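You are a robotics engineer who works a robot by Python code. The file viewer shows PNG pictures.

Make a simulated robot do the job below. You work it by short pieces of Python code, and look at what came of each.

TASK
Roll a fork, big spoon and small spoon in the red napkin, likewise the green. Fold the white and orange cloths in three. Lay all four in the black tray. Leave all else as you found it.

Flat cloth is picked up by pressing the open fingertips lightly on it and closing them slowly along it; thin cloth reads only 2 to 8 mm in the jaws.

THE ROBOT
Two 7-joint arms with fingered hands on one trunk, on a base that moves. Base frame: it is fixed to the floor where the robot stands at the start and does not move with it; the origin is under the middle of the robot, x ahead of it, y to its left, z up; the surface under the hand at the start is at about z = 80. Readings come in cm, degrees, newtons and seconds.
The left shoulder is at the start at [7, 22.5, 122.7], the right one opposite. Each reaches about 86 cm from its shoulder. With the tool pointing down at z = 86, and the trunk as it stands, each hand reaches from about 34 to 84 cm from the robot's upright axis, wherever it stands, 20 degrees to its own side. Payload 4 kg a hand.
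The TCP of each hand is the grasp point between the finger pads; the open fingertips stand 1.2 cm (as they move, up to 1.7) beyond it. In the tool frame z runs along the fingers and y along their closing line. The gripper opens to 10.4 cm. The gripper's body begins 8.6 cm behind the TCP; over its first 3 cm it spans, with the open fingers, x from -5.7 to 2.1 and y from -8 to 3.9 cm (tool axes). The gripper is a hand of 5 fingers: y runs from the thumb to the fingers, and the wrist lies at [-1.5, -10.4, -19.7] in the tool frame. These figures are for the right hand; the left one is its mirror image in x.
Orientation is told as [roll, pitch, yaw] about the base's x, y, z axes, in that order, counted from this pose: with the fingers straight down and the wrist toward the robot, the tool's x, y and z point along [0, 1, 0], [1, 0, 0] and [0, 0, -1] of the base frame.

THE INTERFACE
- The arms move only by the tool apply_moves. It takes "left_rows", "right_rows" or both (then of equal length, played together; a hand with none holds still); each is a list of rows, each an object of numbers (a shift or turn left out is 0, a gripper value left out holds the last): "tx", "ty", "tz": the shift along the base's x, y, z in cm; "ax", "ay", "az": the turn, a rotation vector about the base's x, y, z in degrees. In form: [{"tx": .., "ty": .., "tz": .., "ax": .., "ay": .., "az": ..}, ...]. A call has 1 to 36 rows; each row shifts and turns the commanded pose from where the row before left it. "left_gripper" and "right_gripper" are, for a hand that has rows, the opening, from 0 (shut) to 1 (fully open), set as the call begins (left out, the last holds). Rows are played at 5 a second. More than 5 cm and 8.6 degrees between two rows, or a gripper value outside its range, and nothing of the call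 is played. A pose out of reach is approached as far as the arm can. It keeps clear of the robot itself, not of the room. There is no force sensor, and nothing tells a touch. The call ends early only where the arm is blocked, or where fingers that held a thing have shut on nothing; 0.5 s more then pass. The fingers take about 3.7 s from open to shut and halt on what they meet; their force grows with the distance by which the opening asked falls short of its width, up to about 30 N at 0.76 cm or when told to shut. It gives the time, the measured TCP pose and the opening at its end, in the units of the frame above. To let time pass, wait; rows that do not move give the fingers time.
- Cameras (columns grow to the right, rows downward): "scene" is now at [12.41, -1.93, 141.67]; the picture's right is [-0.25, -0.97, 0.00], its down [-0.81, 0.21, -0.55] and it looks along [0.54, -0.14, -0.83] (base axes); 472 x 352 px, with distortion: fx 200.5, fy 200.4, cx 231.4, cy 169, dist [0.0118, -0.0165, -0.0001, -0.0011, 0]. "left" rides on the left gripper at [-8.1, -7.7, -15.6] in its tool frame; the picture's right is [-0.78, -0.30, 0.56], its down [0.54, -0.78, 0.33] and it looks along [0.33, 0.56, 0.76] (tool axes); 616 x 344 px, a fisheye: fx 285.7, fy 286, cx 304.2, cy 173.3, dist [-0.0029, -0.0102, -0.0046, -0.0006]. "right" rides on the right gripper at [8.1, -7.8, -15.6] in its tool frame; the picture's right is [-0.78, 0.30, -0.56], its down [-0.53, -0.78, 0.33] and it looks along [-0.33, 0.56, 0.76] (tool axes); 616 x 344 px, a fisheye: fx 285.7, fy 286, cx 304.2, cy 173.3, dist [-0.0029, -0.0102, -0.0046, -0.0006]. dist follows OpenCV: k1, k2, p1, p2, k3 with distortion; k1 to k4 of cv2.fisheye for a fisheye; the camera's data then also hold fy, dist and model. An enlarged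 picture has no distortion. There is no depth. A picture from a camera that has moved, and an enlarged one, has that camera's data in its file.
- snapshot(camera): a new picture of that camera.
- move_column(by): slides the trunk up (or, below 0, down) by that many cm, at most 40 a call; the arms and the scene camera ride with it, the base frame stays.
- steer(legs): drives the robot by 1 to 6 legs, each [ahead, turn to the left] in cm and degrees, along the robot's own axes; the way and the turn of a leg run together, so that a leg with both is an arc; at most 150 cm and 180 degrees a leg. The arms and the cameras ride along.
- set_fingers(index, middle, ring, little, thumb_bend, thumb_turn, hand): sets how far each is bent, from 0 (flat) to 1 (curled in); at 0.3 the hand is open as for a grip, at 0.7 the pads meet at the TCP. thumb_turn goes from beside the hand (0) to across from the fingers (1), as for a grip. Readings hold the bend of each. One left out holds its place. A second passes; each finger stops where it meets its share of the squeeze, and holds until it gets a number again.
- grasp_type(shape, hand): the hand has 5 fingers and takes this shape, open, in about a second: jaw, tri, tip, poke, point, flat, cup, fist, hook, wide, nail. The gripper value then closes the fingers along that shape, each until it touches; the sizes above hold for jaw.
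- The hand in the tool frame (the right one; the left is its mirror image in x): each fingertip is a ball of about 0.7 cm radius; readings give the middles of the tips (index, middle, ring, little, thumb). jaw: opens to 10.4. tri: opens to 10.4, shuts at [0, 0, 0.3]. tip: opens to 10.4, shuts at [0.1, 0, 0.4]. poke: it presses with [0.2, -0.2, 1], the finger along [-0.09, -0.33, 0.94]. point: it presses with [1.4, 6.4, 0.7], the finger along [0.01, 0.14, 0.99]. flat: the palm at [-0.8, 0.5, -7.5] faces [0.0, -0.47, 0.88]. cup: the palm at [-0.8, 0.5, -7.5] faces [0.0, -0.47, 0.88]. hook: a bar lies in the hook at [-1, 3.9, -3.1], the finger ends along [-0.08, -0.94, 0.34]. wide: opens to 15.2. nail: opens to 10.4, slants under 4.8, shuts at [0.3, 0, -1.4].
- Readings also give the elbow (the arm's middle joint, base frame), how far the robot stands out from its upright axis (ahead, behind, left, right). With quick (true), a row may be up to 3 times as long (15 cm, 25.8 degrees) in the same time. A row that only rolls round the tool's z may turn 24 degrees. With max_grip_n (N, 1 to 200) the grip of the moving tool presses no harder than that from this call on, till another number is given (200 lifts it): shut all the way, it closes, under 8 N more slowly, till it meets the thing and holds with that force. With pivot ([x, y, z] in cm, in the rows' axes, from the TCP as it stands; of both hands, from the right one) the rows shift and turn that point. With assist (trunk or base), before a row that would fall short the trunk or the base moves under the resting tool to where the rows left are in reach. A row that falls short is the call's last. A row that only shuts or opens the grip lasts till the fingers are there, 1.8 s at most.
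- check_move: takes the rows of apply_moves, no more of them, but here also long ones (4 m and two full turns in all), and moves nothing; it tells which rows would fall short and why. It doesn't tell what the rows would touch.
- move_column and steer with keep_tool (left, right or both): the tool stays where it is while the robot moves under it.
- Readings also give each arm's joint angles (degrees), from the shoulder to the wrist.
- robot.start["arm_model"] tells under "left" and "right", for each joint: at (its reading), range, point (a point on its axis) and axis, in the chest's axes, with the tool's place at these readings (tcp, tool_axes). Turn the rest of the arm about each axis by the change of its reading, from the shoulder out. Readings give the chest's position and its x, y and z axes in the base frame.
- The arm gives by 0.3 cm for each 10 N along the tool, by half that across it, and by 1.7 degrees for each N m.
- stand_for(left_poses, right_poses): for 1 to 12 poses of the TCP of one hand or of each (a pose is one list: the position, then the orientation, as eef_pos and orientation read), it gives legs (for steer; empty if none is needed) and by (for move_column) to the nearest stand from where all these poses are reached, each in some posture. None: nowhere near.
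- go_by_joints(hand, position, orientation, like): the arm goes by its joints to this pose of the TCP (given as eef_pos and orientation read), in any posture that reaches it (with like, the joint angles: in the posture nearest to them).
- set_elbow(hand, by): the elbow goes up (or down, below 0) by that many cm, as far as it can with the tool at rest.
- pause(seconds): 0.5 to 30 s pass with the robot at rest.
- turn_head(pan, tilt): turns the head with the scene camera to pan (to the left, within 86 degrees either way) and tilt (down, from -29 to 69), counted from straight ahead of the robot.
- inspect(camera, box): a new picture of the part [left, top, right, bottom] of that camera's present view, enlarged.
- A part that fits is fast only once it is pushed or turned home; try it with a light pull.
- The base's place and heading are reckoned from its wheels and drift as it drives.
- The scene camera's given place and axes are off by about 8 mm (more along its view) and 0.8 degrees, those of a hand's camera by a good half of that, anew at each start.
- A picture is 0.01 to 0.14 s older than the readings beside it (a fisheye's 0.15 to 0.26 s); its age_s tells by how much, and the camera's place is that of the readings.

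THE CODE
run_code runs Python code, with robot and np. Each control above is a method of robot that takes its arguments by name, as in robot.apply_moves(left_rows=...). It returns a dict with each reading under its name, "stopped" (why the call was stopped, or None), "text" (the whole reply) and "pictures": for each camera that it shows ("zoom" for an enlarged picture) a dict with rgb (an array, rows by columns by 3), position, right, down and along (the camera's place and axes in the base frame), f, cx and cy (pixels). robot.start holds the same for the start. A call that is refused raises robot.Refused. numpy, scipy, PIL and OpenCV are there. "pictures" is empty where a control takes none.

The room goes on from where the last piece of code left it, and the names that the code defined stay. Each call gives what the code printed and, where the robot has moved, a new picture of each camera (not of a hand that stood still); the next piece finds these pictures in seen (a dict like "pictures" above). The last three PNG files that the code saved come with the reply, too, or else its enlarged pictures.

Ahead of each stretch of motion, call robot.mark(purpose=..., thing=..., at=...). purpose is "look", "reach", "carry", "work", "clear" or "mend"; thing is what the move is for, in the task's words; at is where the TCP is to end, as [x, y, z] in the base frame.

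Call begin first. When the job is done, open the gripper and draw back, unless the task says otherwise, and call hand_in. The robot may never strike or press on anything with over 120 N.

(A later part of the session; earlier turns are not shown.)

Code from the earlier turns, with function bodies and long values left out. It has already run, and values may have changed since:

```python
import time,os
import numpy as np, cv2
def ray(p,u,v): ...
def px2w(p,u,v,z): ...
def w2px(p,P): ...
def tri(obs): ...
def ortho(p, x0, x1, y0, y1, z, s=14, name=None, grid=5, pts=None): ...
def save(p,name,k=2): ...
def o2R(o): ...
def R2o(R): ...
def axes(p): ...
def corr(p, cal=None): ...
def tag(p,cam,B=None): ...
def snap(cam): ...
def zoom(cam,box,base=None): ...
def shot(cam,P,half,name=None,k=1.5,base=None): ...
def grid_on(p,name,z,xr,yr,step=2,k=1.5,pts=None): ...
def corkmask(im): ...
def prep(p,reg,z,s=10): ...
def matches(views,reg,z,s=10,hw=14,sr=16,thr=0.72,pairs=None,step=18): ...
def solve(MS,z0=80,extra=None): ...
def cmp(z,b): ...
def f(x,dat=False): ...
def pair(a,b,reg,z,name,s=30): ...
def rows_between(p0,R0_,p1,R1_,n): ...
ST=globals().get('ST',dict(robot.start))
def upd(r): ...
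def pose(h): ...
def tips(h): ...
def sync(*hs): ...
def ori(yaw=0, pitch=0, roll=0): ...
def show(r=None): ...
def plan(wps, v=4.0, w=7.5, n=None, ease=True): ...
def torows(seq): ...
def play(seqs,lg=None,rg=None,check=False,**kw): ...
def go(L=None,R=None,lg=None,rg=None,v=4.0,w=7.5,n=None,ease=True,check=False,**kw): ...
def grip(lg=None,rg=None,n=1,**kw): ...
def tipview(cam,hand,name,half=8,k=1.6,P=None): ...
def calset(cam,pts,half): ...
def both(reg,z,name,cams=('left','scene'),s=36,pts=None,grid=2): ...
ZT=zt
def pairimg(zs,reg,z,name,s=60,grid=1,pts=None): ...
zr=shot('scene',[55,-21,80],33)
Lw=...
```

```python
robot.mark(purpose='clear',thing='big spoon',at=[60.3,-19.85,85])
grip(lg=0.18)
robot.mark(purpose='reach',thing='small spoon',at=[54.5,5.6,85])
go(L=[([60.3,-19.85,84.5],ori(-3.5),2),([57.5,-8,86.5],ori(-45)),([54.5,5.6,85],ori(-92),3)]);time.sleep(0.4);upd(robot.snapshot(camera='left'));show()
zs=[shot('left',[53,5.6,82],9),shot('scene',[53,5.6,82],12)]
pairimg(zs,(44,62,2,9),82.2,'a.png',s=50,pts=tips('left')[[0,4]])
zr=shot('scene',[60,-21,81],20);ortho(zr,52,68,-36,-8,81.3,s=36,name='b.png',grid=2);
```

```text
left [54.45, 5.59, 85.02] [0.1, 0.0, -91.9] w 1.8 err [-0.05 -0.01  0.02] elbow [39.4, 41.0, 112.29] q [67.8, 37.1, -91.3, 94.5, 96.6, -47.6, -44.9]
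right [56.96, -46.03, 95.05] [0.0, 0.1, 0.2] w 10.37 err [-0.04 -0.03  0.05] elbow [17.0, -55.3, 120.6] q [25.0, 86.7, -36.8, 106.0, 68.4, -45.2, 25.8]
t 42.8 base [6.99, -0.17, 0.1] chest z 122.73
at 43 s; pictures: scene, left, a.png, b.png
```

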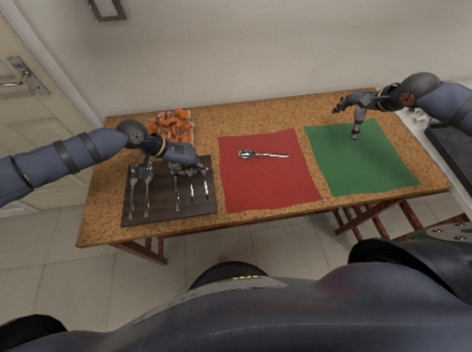

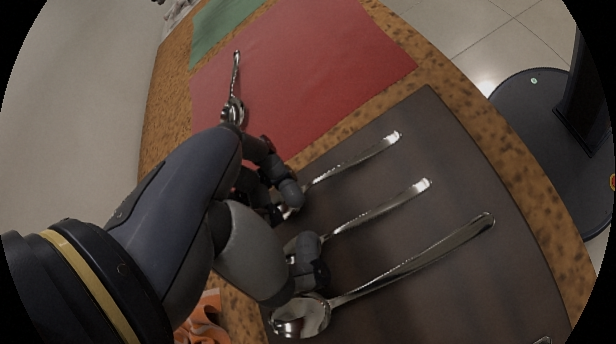

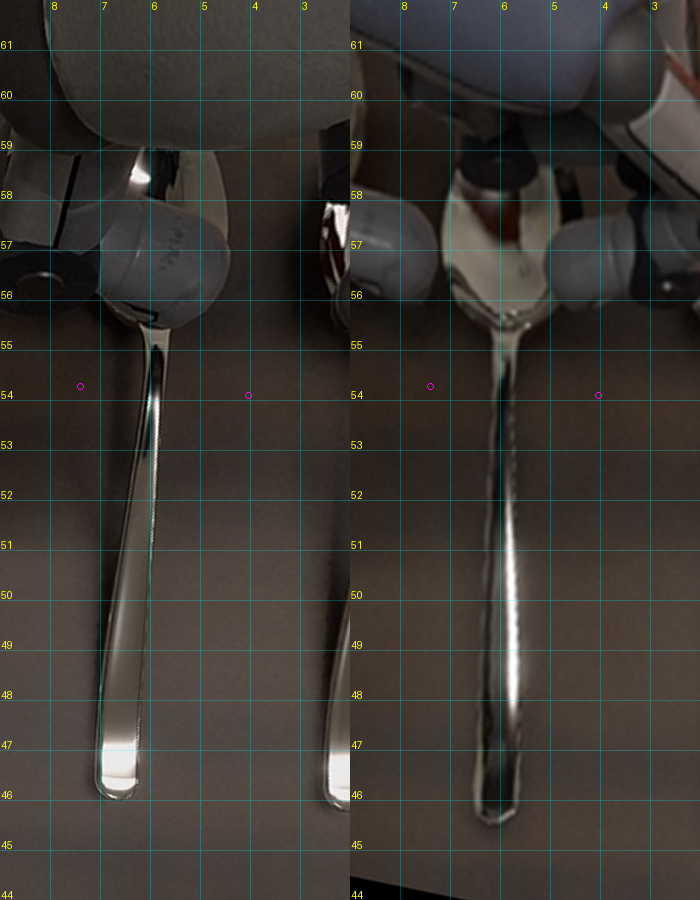

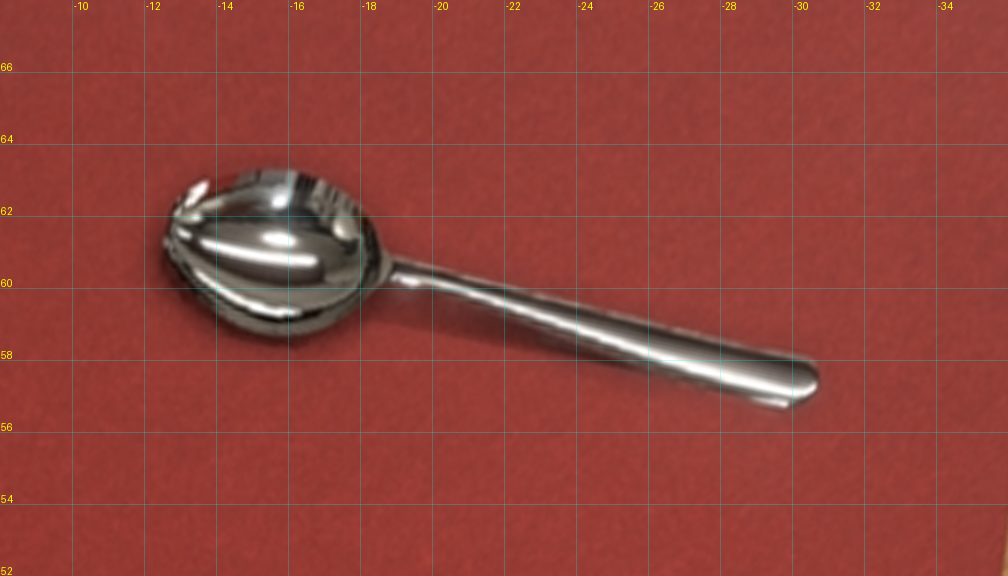

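```python
def rd(): 
    time.sleep(0.35);upd(robot.snapshot(camera='scene'))
go(L=[([54.5,5.73,80.98],ori(-91.5),1.5)],lg=0.145)
grip(lg=0,max_grip_n=5);rd();print(ST['left_fingertips'][0],ST['left_fingertips'][4],ST['left_gripper_width'],ST['left_eef_pos'])
robot.mark(purpose='carry',thing='small spoon',at=[61,-18.4,81.7])
go(L=[([54.5,5.73,84.2],ori(-91.5),0.8)]);rd();show()
z=tipview('left','left','a.png',10)
z1=shot('scene',[54,6,84],14,'b.png',2)
```

```text
[-0.35, 0.48, -1.35] [-0.31, -0.95, -1.62] 0.2 [54.53, 5.7, 80.97]
left [54.5, 5.69, 84.21] [0.0, 0.1, -91.4] w 0.0 err [ 0.   -0.04  0.01] elbow [39.4, 40.9, 112.0] q [67.3, 36.9, -91.7, 93.8, 96.3, -46.7, -44.9]
right [56.98, -46.03, 95.05] [0.0, 0.1, 0.2] w 10.37 err [-0.02 -0.03  0.05] elbow [17.0, -55.3, 120.6] q [25.0, 86.7, -36.8, 106.0, 68.4, -45.2, 25.8]
t 46.7 base [6.99, -0.17, 0.1] chest z 122.74
at 47 s; pictures: scene, left, a.png, b.png
```

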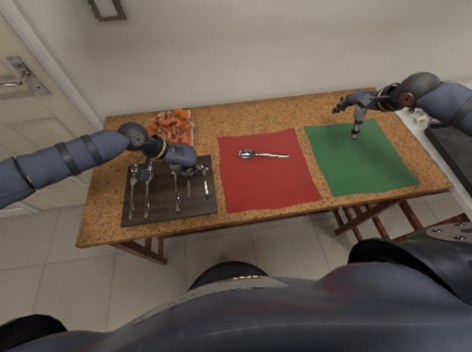

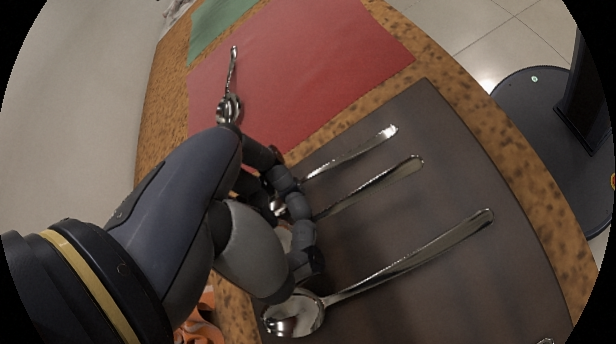

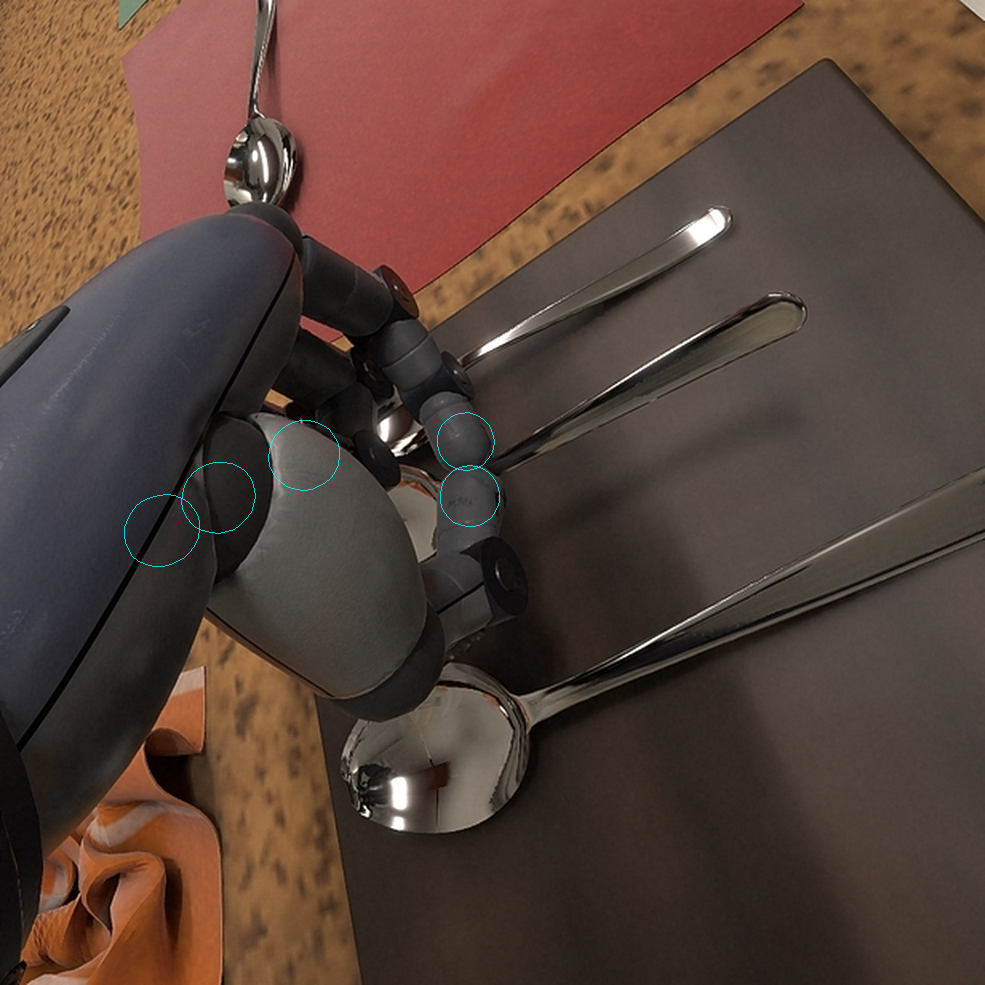

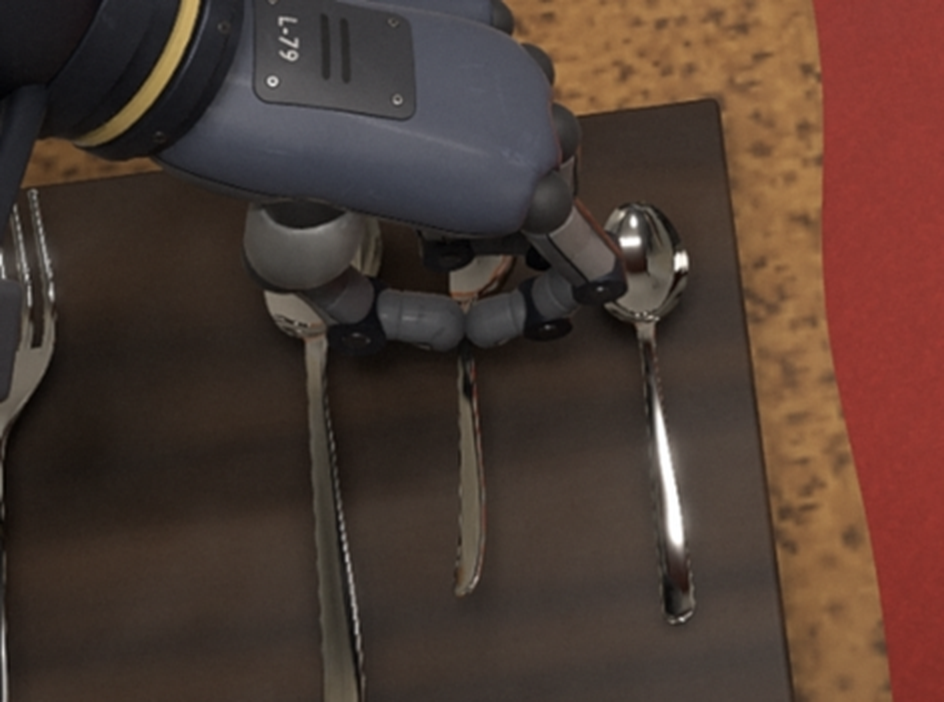

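```python
go(L=[([55.5,2,86],ori(-80),2.5),([60.3,-16.5,85.5],ori(-9),3.0),([60.9,-18.7,83.3],ori(-3.5),1.6),([60.9,-18.7,81.5],ori(-3.5),0.8)],w=6)
rd();show();z=shot('right',[60,-21,82],8,'c.png')
robot.mark(purpose='clear',thing='small spoon',at=[60.9,-18.7,85])
grip(lg=0.17)
robot.mark(purpose='reach',thing='fork',at=[54.5,25.4,85])
go(L=[([60.9,-18.7,85],ori(-3.5),2),([57.5,2,87.5],ori(-50)),([54.5,25.4,85.2],ori(-92),3.5)]);rd();show()
zs=[shot('left',[54,25.5,82],10),shot('scene',[54,25.5,82],14)]
pairimg(zs,(42,66,22,29),81.9,'a.png',s=44,pts=tips('left')[[0,4]])
zr=shot('scene',[60,-21,81],20);ortho(zr,52,68,-36,-8,81.3,s=36,name='b.png',grid=2);
```

```text
left [60.88, -18.78, 81.43] [0.0, 0.2, -3.8] w 0.0 err [-0.02 -0.08 -0.07] elbow [41.0, 12.5, 106.4] q [58.8, -14.4, -88.8, 58.9, 22.9, -72.5, 79.4]
right [56.97, -46.04, 95.04] [0.0, 0.1, 0.2] w 10.37 err [-0.03 -0.04  0.04] elbow [17.0, -55.3, 120.6] q [25.1, 86.8, -36.7, 106.1, 68.5, -45.3, 25.7]
t 50.9 base [6.99, -0.17, 0.1] chest z 122.63
left [54.5, 25.38, 85.22] [-0.1, -0.1, -91.8] w 1.77 err [ 0.   -0.02  0.02] elbow [30.7, 50.1, 115.1] q [65.6, 59.6, -87.7, 90.9, 115.1, -56.9, -76.1]
right [56.97, -46.03, 95.04] [0.0, 0.1, 0.2] w 10.37 err [-0.03 -0.03  0.04] elbow [17.0, -55.3, 120.6] q [25.1, 86.8, -36.7, 106.0, 68.5, -45.2, 25.7]
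t 56.1 base [6.99, -0.17, 0.1] chest z 122.65
at 56 s; pictures: scene, left, c.png, a.png, b.png
```

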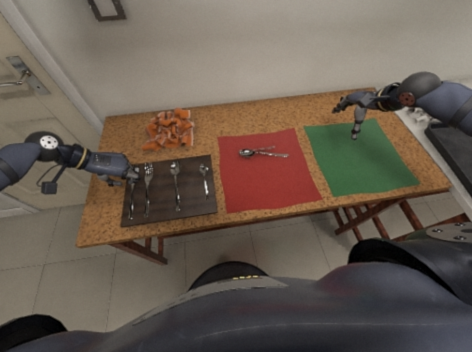

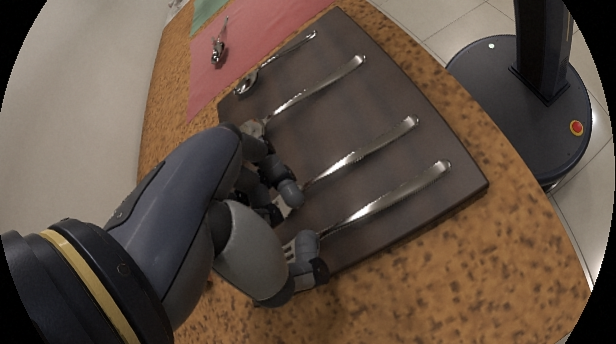

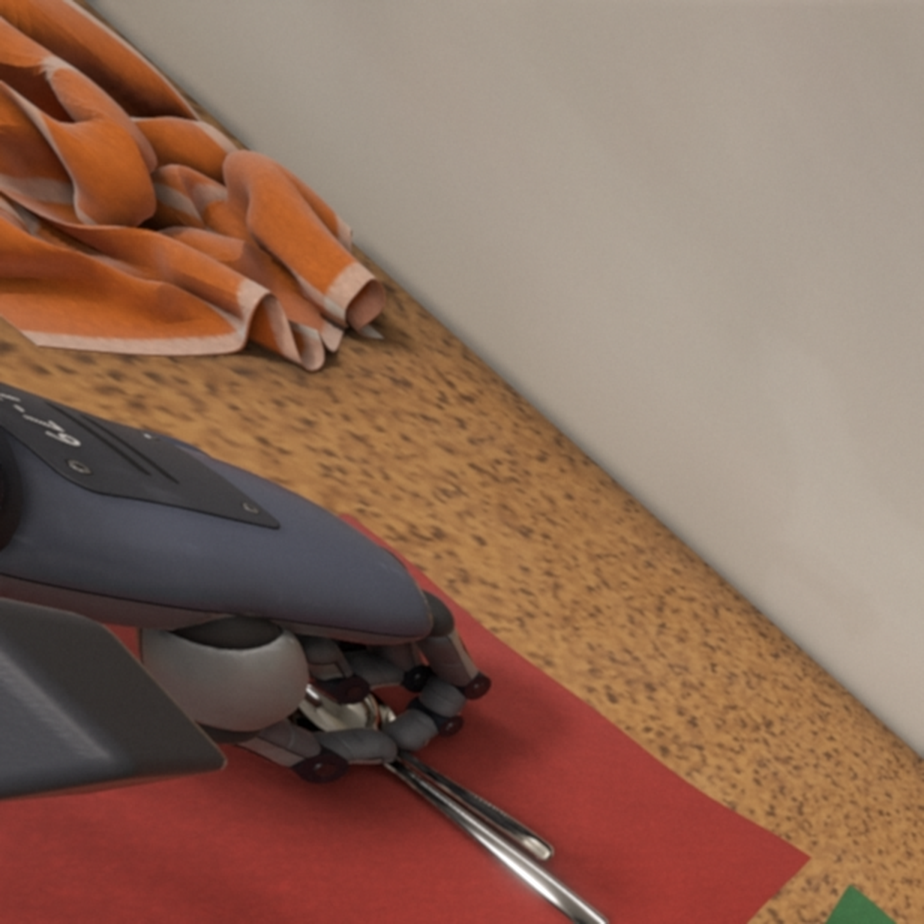

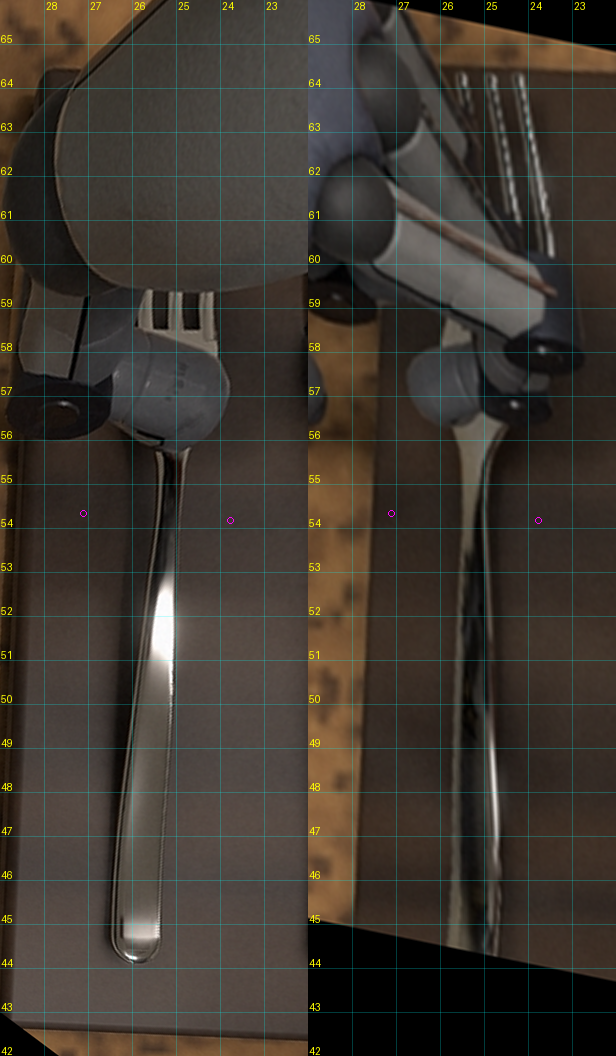

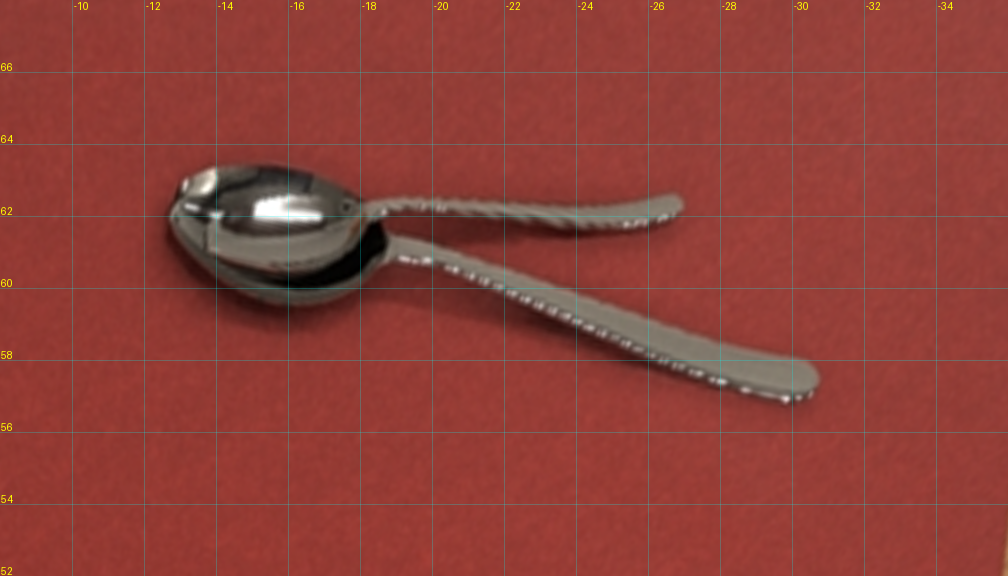

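```python
go(L=[([54.9,25.07,80.83],ori(-91.5),1.5)],lg=0.155)
grip(lg=0,max_grip_n=5);rd();print(ST['left_fingertips'][0],ST['left_fingertips'][4],ST['left_gripper_width'],ST['left_eef_pos'])
robot.mark(purpose='carry',thing='fork',at=[58.9,-21,81.6])
go(L=[([54.9,25.07,84.2],ori(-91.5),0.8)]);rd();show()
z=tipview('left','left','a.png',11)
z1=shot('scene',[54,25,84],17,'b.png',2)
```

```text
[-0.48, 0.58, -1.34] [-0.26, -1.1, -1.64] 0.29 [54.91, 25.05, 80.83]
left [54.96, 25.04, 84.15] [-0.1, 0.0, -91.7] w 0.22 err [ 0.06 -0.03 -0.05] elbow [31.3, 49.6, 114.7] q [65.3, 58.0, -88.4, 89.0, 115.2, -56.1, -76.8]
right [56.97, -46.02, 95.06] [0.0, 0.1, 0.2] w 10.37 err [-0.03 -0.02  0.06] elbow [17.0, -55.3, 120.6] q [25.1, 86.8, -36.7, 106.1, 68.5, -45.3, 25.7]
t 60.2 base [6.99, -0.17, 0.1] chest z 122.62
at 60 s; pictures: scene, left, a.png, b.png
```

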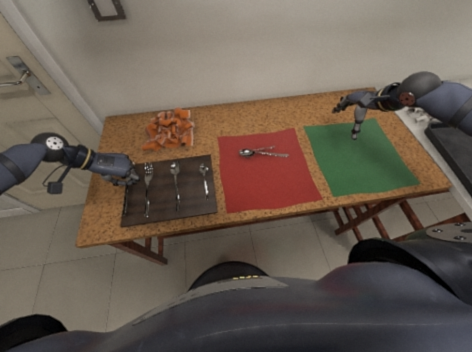

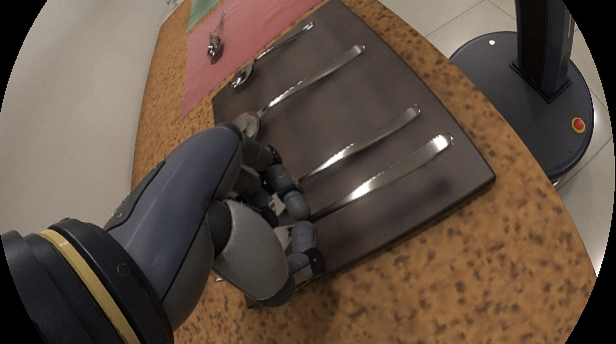

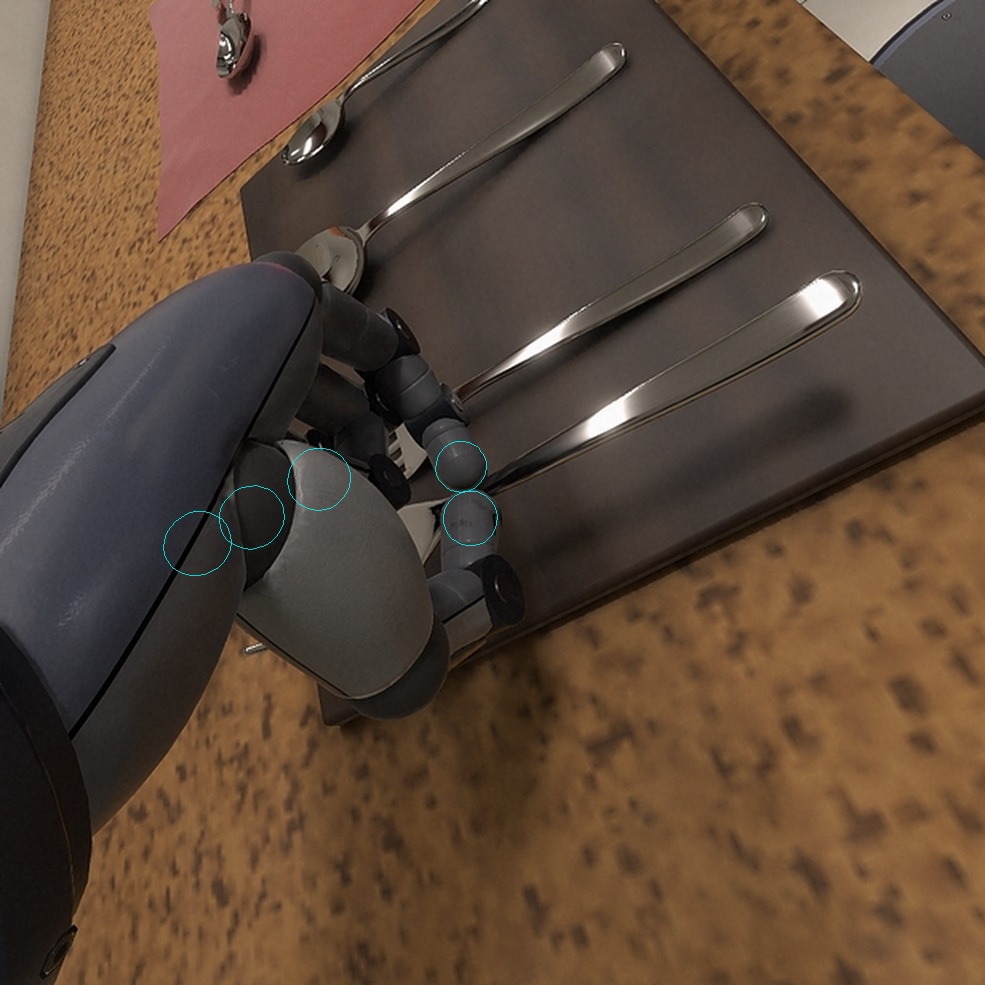

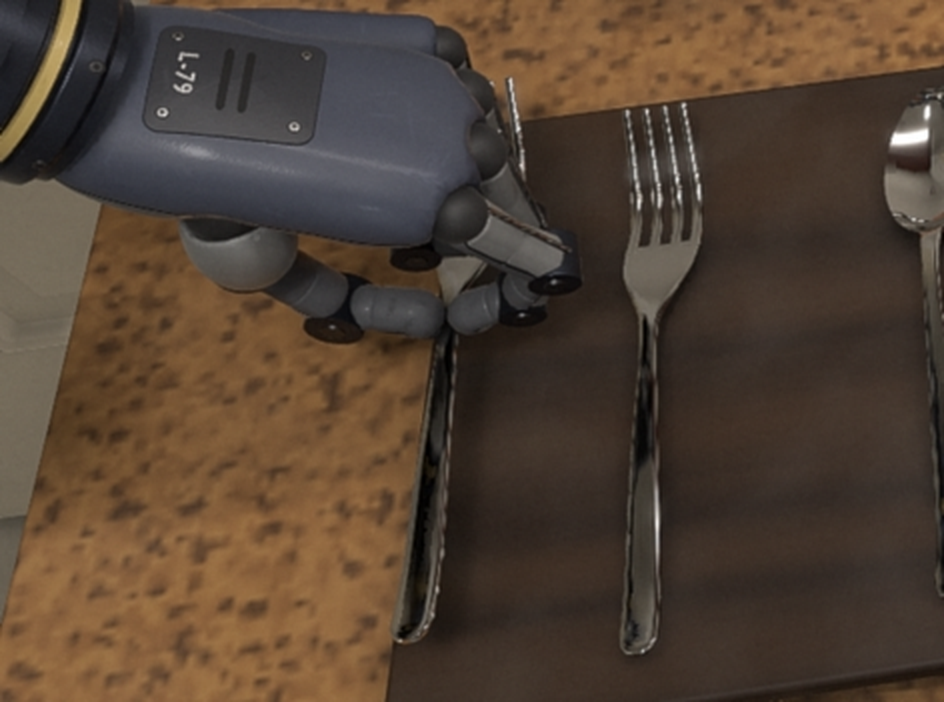

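```python
go(L=[([55.3,21,86.3],ori(-85),2.5),([58.5,-18.5,86],ori(-5),3.2),([58.9,-20.9,83.6],ori(1.5),1.6),([58.9,-20.9,81.7],ori(1.5),0.8)],w=6)
rd();show();z=shot('right',[59,-21,82],10,'c.png');z=tipview('left','left','a.png',11)
```

```text
left [58.93, -20.77, 83.88] [0.0, 0.1, 0.7] w 0.22 err [0.03 0.13 2.18] elbow [40.5, 10.5, 107.0] q [59.3, -18.2, -87.5, 59.7, 21.9, -79.9, 83.8]
right [56.97, -46.03, 95.05] [0.0, 0.1, 0.2] w 10.37 err [-0.03 -0.03  0.05] elbow [17.0, -55.3, 120.6] q [25.1, 86.8, -36.7, 106.1, 68.5, -45.3, 25.7]
t 64.3 base [6.99, -0.17, 0.1] chest z 122.62
at 64 s; pictures: scene, left, c.png, a.png
```

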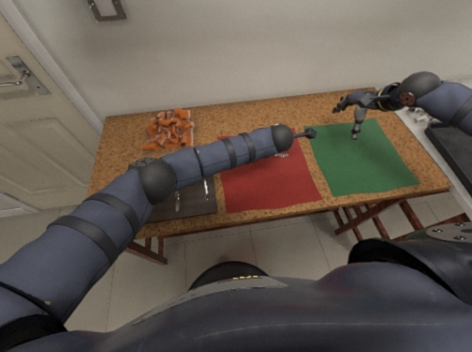

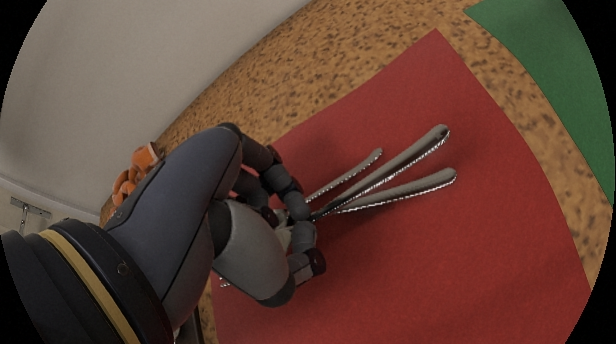

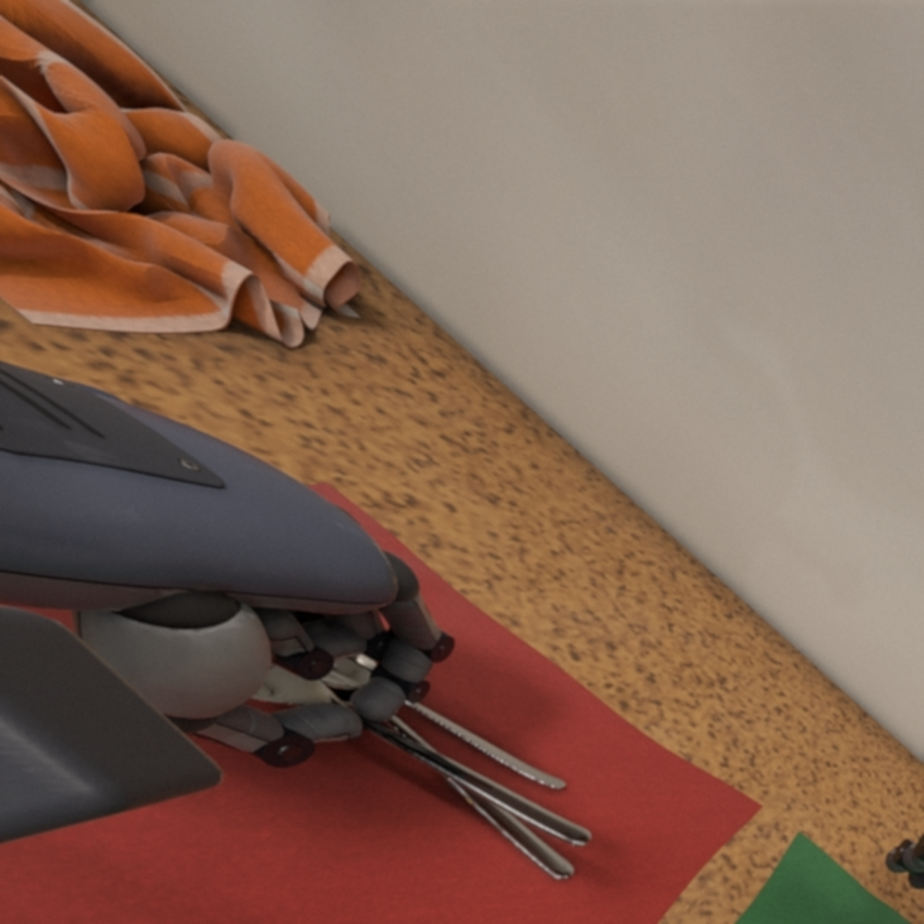

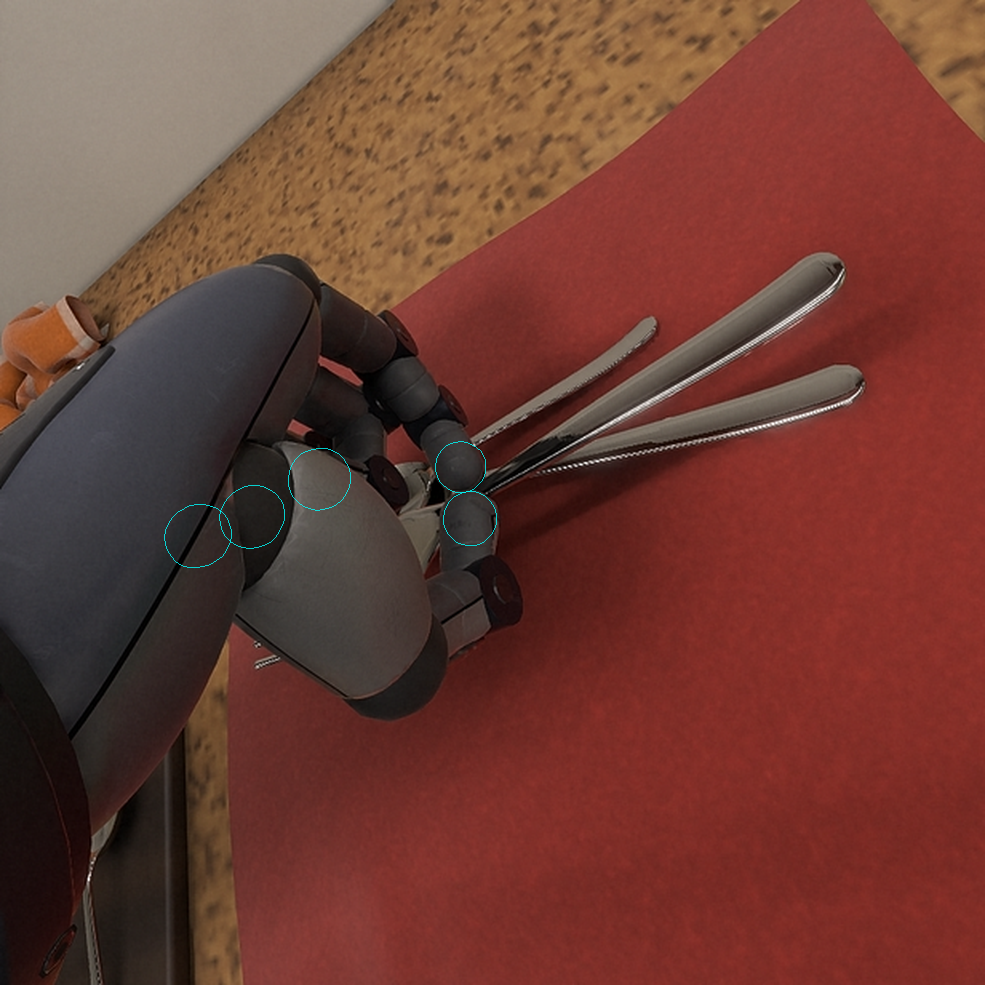

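```python
src=open('/workdir/h4.py').read()
src=src.replace("""            print('STOPPED:',r['stopped']);sync(*seqs);raise RuntimeError('stopped: '+str(r['stopped']))
""","""            print('STOPPED:',r['stopped']);sync(*seqs);raise RuntimeError('stopped: '+str(r['stopped']))
        extra=[l for l in r['text'].splitlines() if not any(l.startswith(k) for k in ST if k!='stopped') and l.strip()]
        if extra: print('NOTE:',extra)
        if any(np.linalg.norm(pose(h)[0]-CMD[h][0])>1.2 for h in seqs):
            print(r['text']);sync(*seqs);raise RuntimeError('fell short')
""")
open('/workdir/h4.py','w').write(src);exec(src)
sync()
print(robot.check_move(left_rows=[{'tz':0}])['text'])
go(L=[([58.9,-20.9,81.7],ori(0.7),0.8)],check=True)
go(L=[([58.9,-20.7,81.7],ori(-2),0.8)],check=True)
```

```text
every row is in reach
left fingertips at the last pose, as now bent (base frame): [[59.4, -21.2, 85.3], [58.6, -20.0, 89.6], [58.4, -18.3, 90.3], [58.1, -17.1, 90.8], [57.8, -21.1, 85.5]]
3 rows: left hand would fall short: row 3 (row 3: the arm would meet the robot's body; short by 0.7 cm and 0.0 degrees; the last pose is in reach with the trunk moved by -5.0 cm; with assist the robot looks for a place from which the rows are in reach)
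left fingertips at the last pose, as now bent (base frame): [[59.3, -21.3, 83.1], [58.5, -20.1, 87.4], [58.3, -18.4, 88.1], [58.1, -17.2, 88.6], [57.7, -21.2, 83.3]]
3 rows: every row is in reach
left fingertips at the last pose, as now bent (base frame): [[59.3, -21.1, 83.1], [58.6, -19.9, 87.4], [58.4, -18.2, 88.1], [58.3, -17.0, 88.6], [57.7, -21.0, 83.3]]
at 64 s; pictures: scene
```

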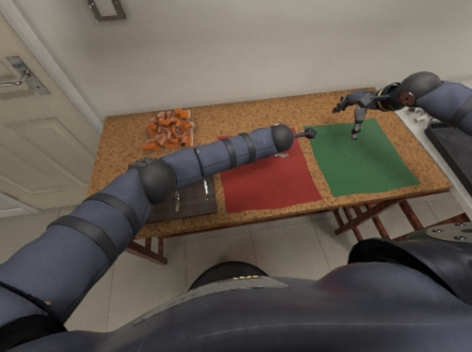

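```python
go(L=[([58.9,-20.7,81.7],ori(-2),0.8)])
rd();show();z=shot('right',[59,-21,82],10,'c.png');z=tipview('left','left','a.png',11)
```

```text
left [58.81, -20.75, 81.67] [0.1, -0.1, -2.3] w 0.2 err [-0.09 -0.05 -0.03] elbow [40.1, 10.7, 106.1] q [57.5, -17.7, -89.0, 58.3, 20.8, -75.7, 82.1]
right [56.97, -46.05, 95.04] [0.0, 0.1, 0.2] w 10.37 err [ 0.   -0.02 -0.01] elbow [17.0, -55.3, 120.6] q [25.1, 86.8, -36.7, 106.1, 68.5, -45.3, 25.7]
t 65.3 base [6.99, -0.17, 0.1] chest z 122.62
at 65 s; pictures: scene, left, c.png, a.png
```

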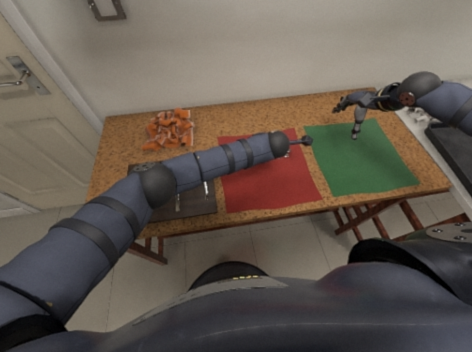

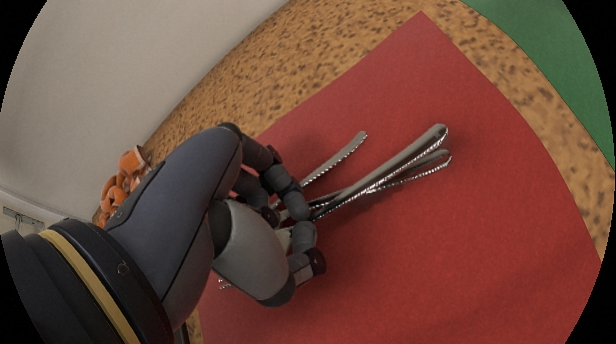

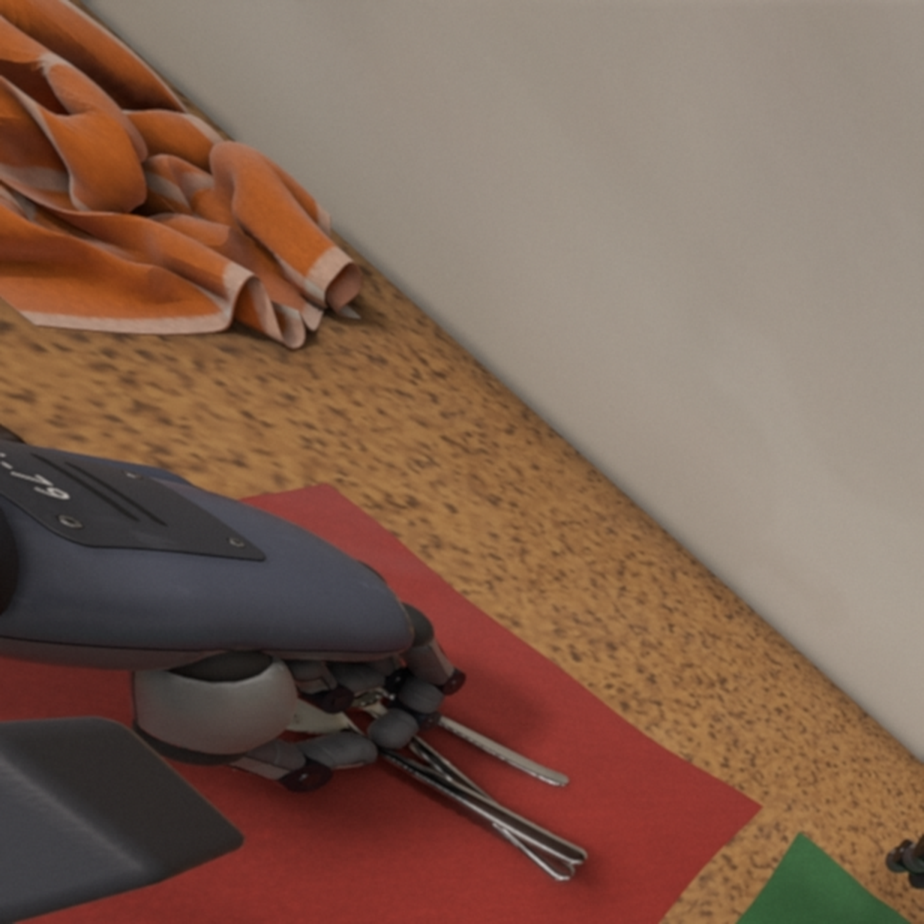

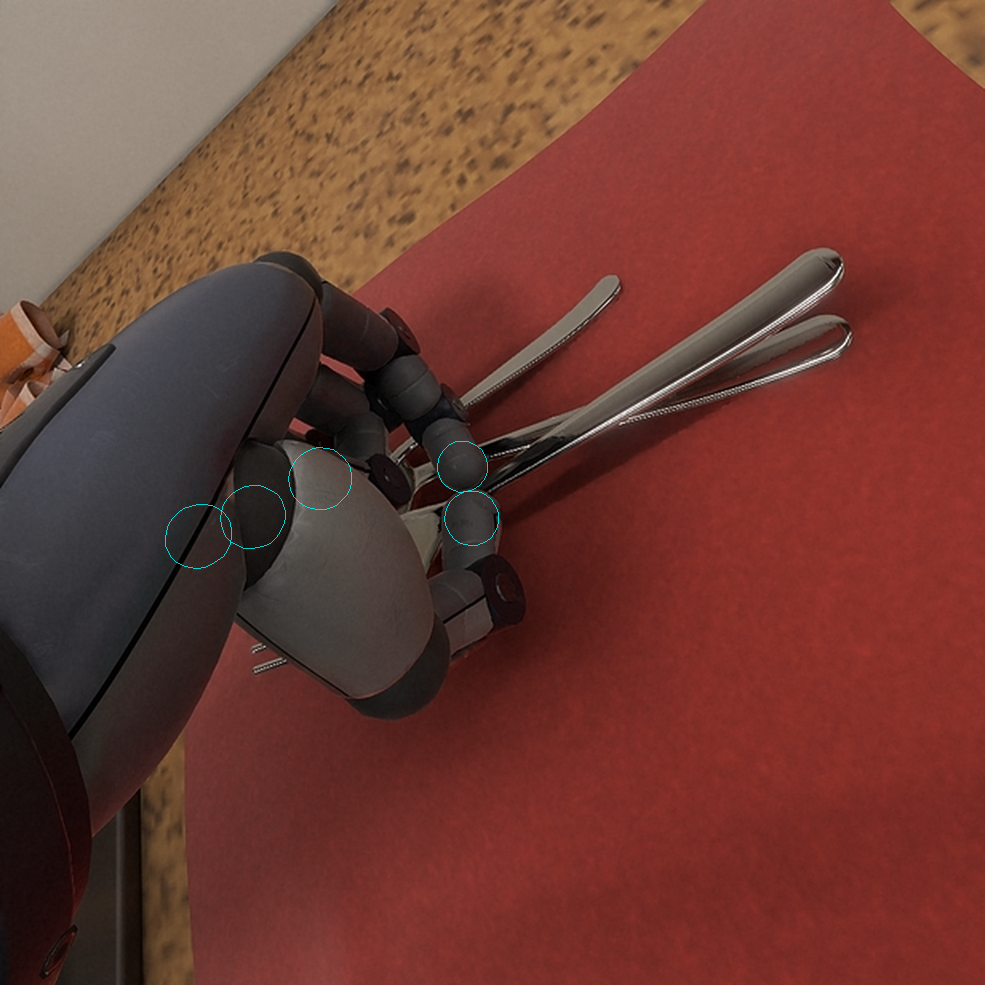

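```python
robot.mark(purpose='clear',thing='fork',at=[60,-17,87])
grip(lg=0.17)
go(L=[([58.9,-20.6,84.6],ori(-2.5),2),([64,-13.5,87.5],ori(-3.5),3)])
upd(robot.grasp_type(shape='jaw',hand='left'))
robot.mark(purpose='reach',thing='red napkin',at=[69.6,-8.8,84.5])
Lw=[([69.6,-8.8,84.5],ori(-3.5,-1))];Rw=[([68.2,-35.6,84.5],ori(-3.5,-1))]
go(L=Lw,R=Rw,check=True)
Lw2=Lw+[([69.6,-8.8,81],ori(-3.5,-1)),([64,-8.8,86],ori(-3.5,-25)),([57,-8.4,83],ori(-3.5,-55)),([50,-8,85],ori(-3.5,-55))]
Rw2=Rw+[([68.2,-35.6,81],ori(-3.5,-1)),([63,-35.3,86],ori(-3.5,-25)),([55.6,-35,83],ori(-3.5,-55)),([48.5,-34.6,85],ori(-3.5,-55))]
go(L=Lw2,R=Rw2,check=True)
zr=shot('right',[60,-21,81],16);ortho(zr,52,68,-36,-8,81.3,s=36,name='b.png',grid=2);
```

```text
6 rows: every row is in reach
left fingertips at the last pose, as now bent (base frame): [[75.3, -9.8, 84.3], [75.4, -8.1, 84.2], [75.5, -6.5, 84.6], [75.4, -4.9, 86.4], [63.7, -8.4, 84.2]]
right fingertips at the last pose, as now bent (base frame): [[74.0, -35.3, 84.3], [74.0, -37.0, 84.2], [73.9, -38.7, 84.6], [73.6, -40.2, 86.5], [62.3, -35.2, 84.2]]
17 rows: every row is in reach
left fingertips at the last pose, as now bent (base frame): [[53.5, -8.8, 89.6], [53.7, -7.2, 89.5], [53.4, -5.5, 89.8], [51.9, -3.8, 90.6], [46.7, -7.8, 80.0]]
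right fingertips at the last pose, as now bent (base frame): [[52.1, -34.2, 89.6], [52.1, -35.9, 89.6], [51.7, -37.6, 89.8], [49.9, -39.0, 90.8], [45.3, -34.3, 80.0]]
at 70 s; pictures: scene, left, b.png
```

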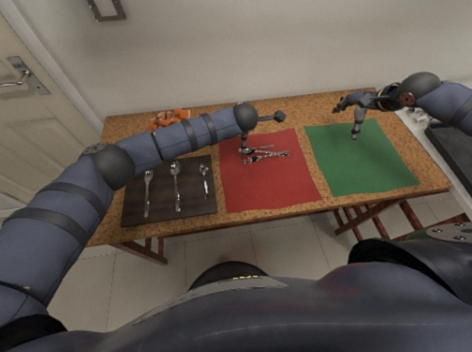

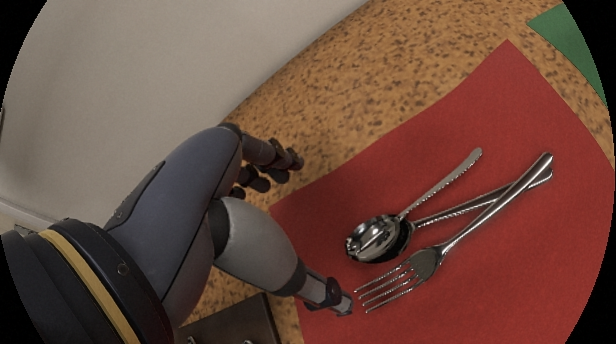

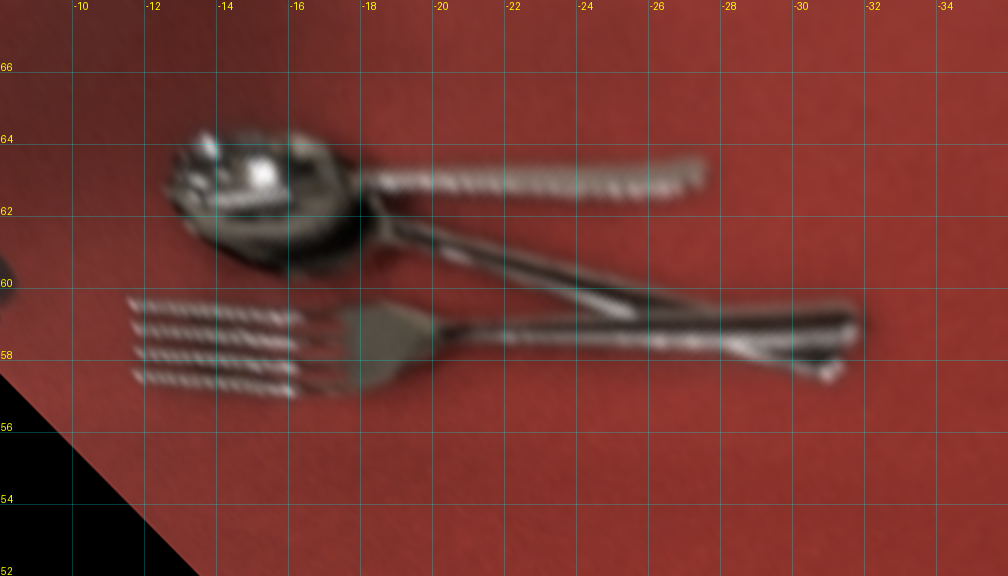

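```python
Lw=[([69.75,-8.8,83.5],ori(-3.5,-1)),([69.75,-8.8,81.05],ori(-3.5,-1),1.0)];Rw=[([68.15,-35.6,83.5],ori(-3.5,-1)),([68.15,-35.6,81.05],ori(-3.5,-1),1.0)]
go(L=[Lw[0]],R=[Rw[0]],lg=0.27,rg=0.27,v=2.6);rd();show();F0={h:np.array(ST[h+'_fingertips']) for h in('left','right')};print(F0)
go(L=[Lw[1]],R=[Rw[1]]);rd();show();print(ST['left_fingertips'],ST['right_fingertips'])
tipview('left','left','a.png',7);tipview('right','right','b.png',7);
```

```text
left [69.7, -8.83, 83.48] [0.0, -0.9, -3.7] w 2.79 err [-0.05 -0.03 -0.02] elbow [43.6, 19.8, 108.2] q [63.8, -1.5, -85.3, 61.1, 28.8, -65.2, 69.9]
right [68.2, -35.6, 83.5] [0.2, -1.1, -3.6] w 2.96 err [0.05 0.   0.  ] elbow [28.2, -47.1, 105.7] q [35.8, 50.9, -44.4, 86.4, 39.2, -53.6, 34.2]
t 72.1 base [6.99, -0.17, 0.1] chest z 122.64
{'left': array([[-0.62,  2.11,  0.38],
       [ 1.13,  2.1 ,  0.34],
       [ 2.69,  2.25,  0.  ],
       [ 4.33,  2.46, -1.15],
       [-0.02, -2.23,  0.32]]), 'right': array([[ 0.64,  2.09,  0.41],
       [-1.1 ,  2.08,  0.41],
       [-2.71,  2.11, -0.02],
       [-4.32,  2.38, -1.21],
       [ 0.02, -2.2 ,  0.28]])}
left [69.69, -8.85, 81.25] [-0.1, -0.9, -3.7] w 2.79 err [-0.06 -0.05  0.2 ] elbow [43.2, 19.1, 107.6] q [62.5, -2.7, -87.2, 57.3, 28.2, -61.8, 70.8]
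right [68.1, -35.55, 81.28] [0.2, -1.3, -3.6] w 2.98 err [-0.05  0.05  0.23] elbow [28.1, -46.5, 104.9] q [34.3, 49.4, -44.8, 83.7, 37.6, -50.6, 34.1]
t 73.0 base [7.0, -0.17, 0.1] chest z 122.72
[[-0.62, 2.11, 0.38], [1.13, 2.1, 0.34], [2.69, 2.25, 0.0], [4.33, 2.46, -1.15], [-0.02, -2.23, 0.32]] [[0.64, 2.09, 0.41], [-1.1, 2.08, 0.41], [-2.71, 2.11, -0.02], [-4.32, 2.38, -1.21], [-0.06, -2.21, 0.22]]
at 73 s; pictures: scene, right, left, a.png, b.png
```

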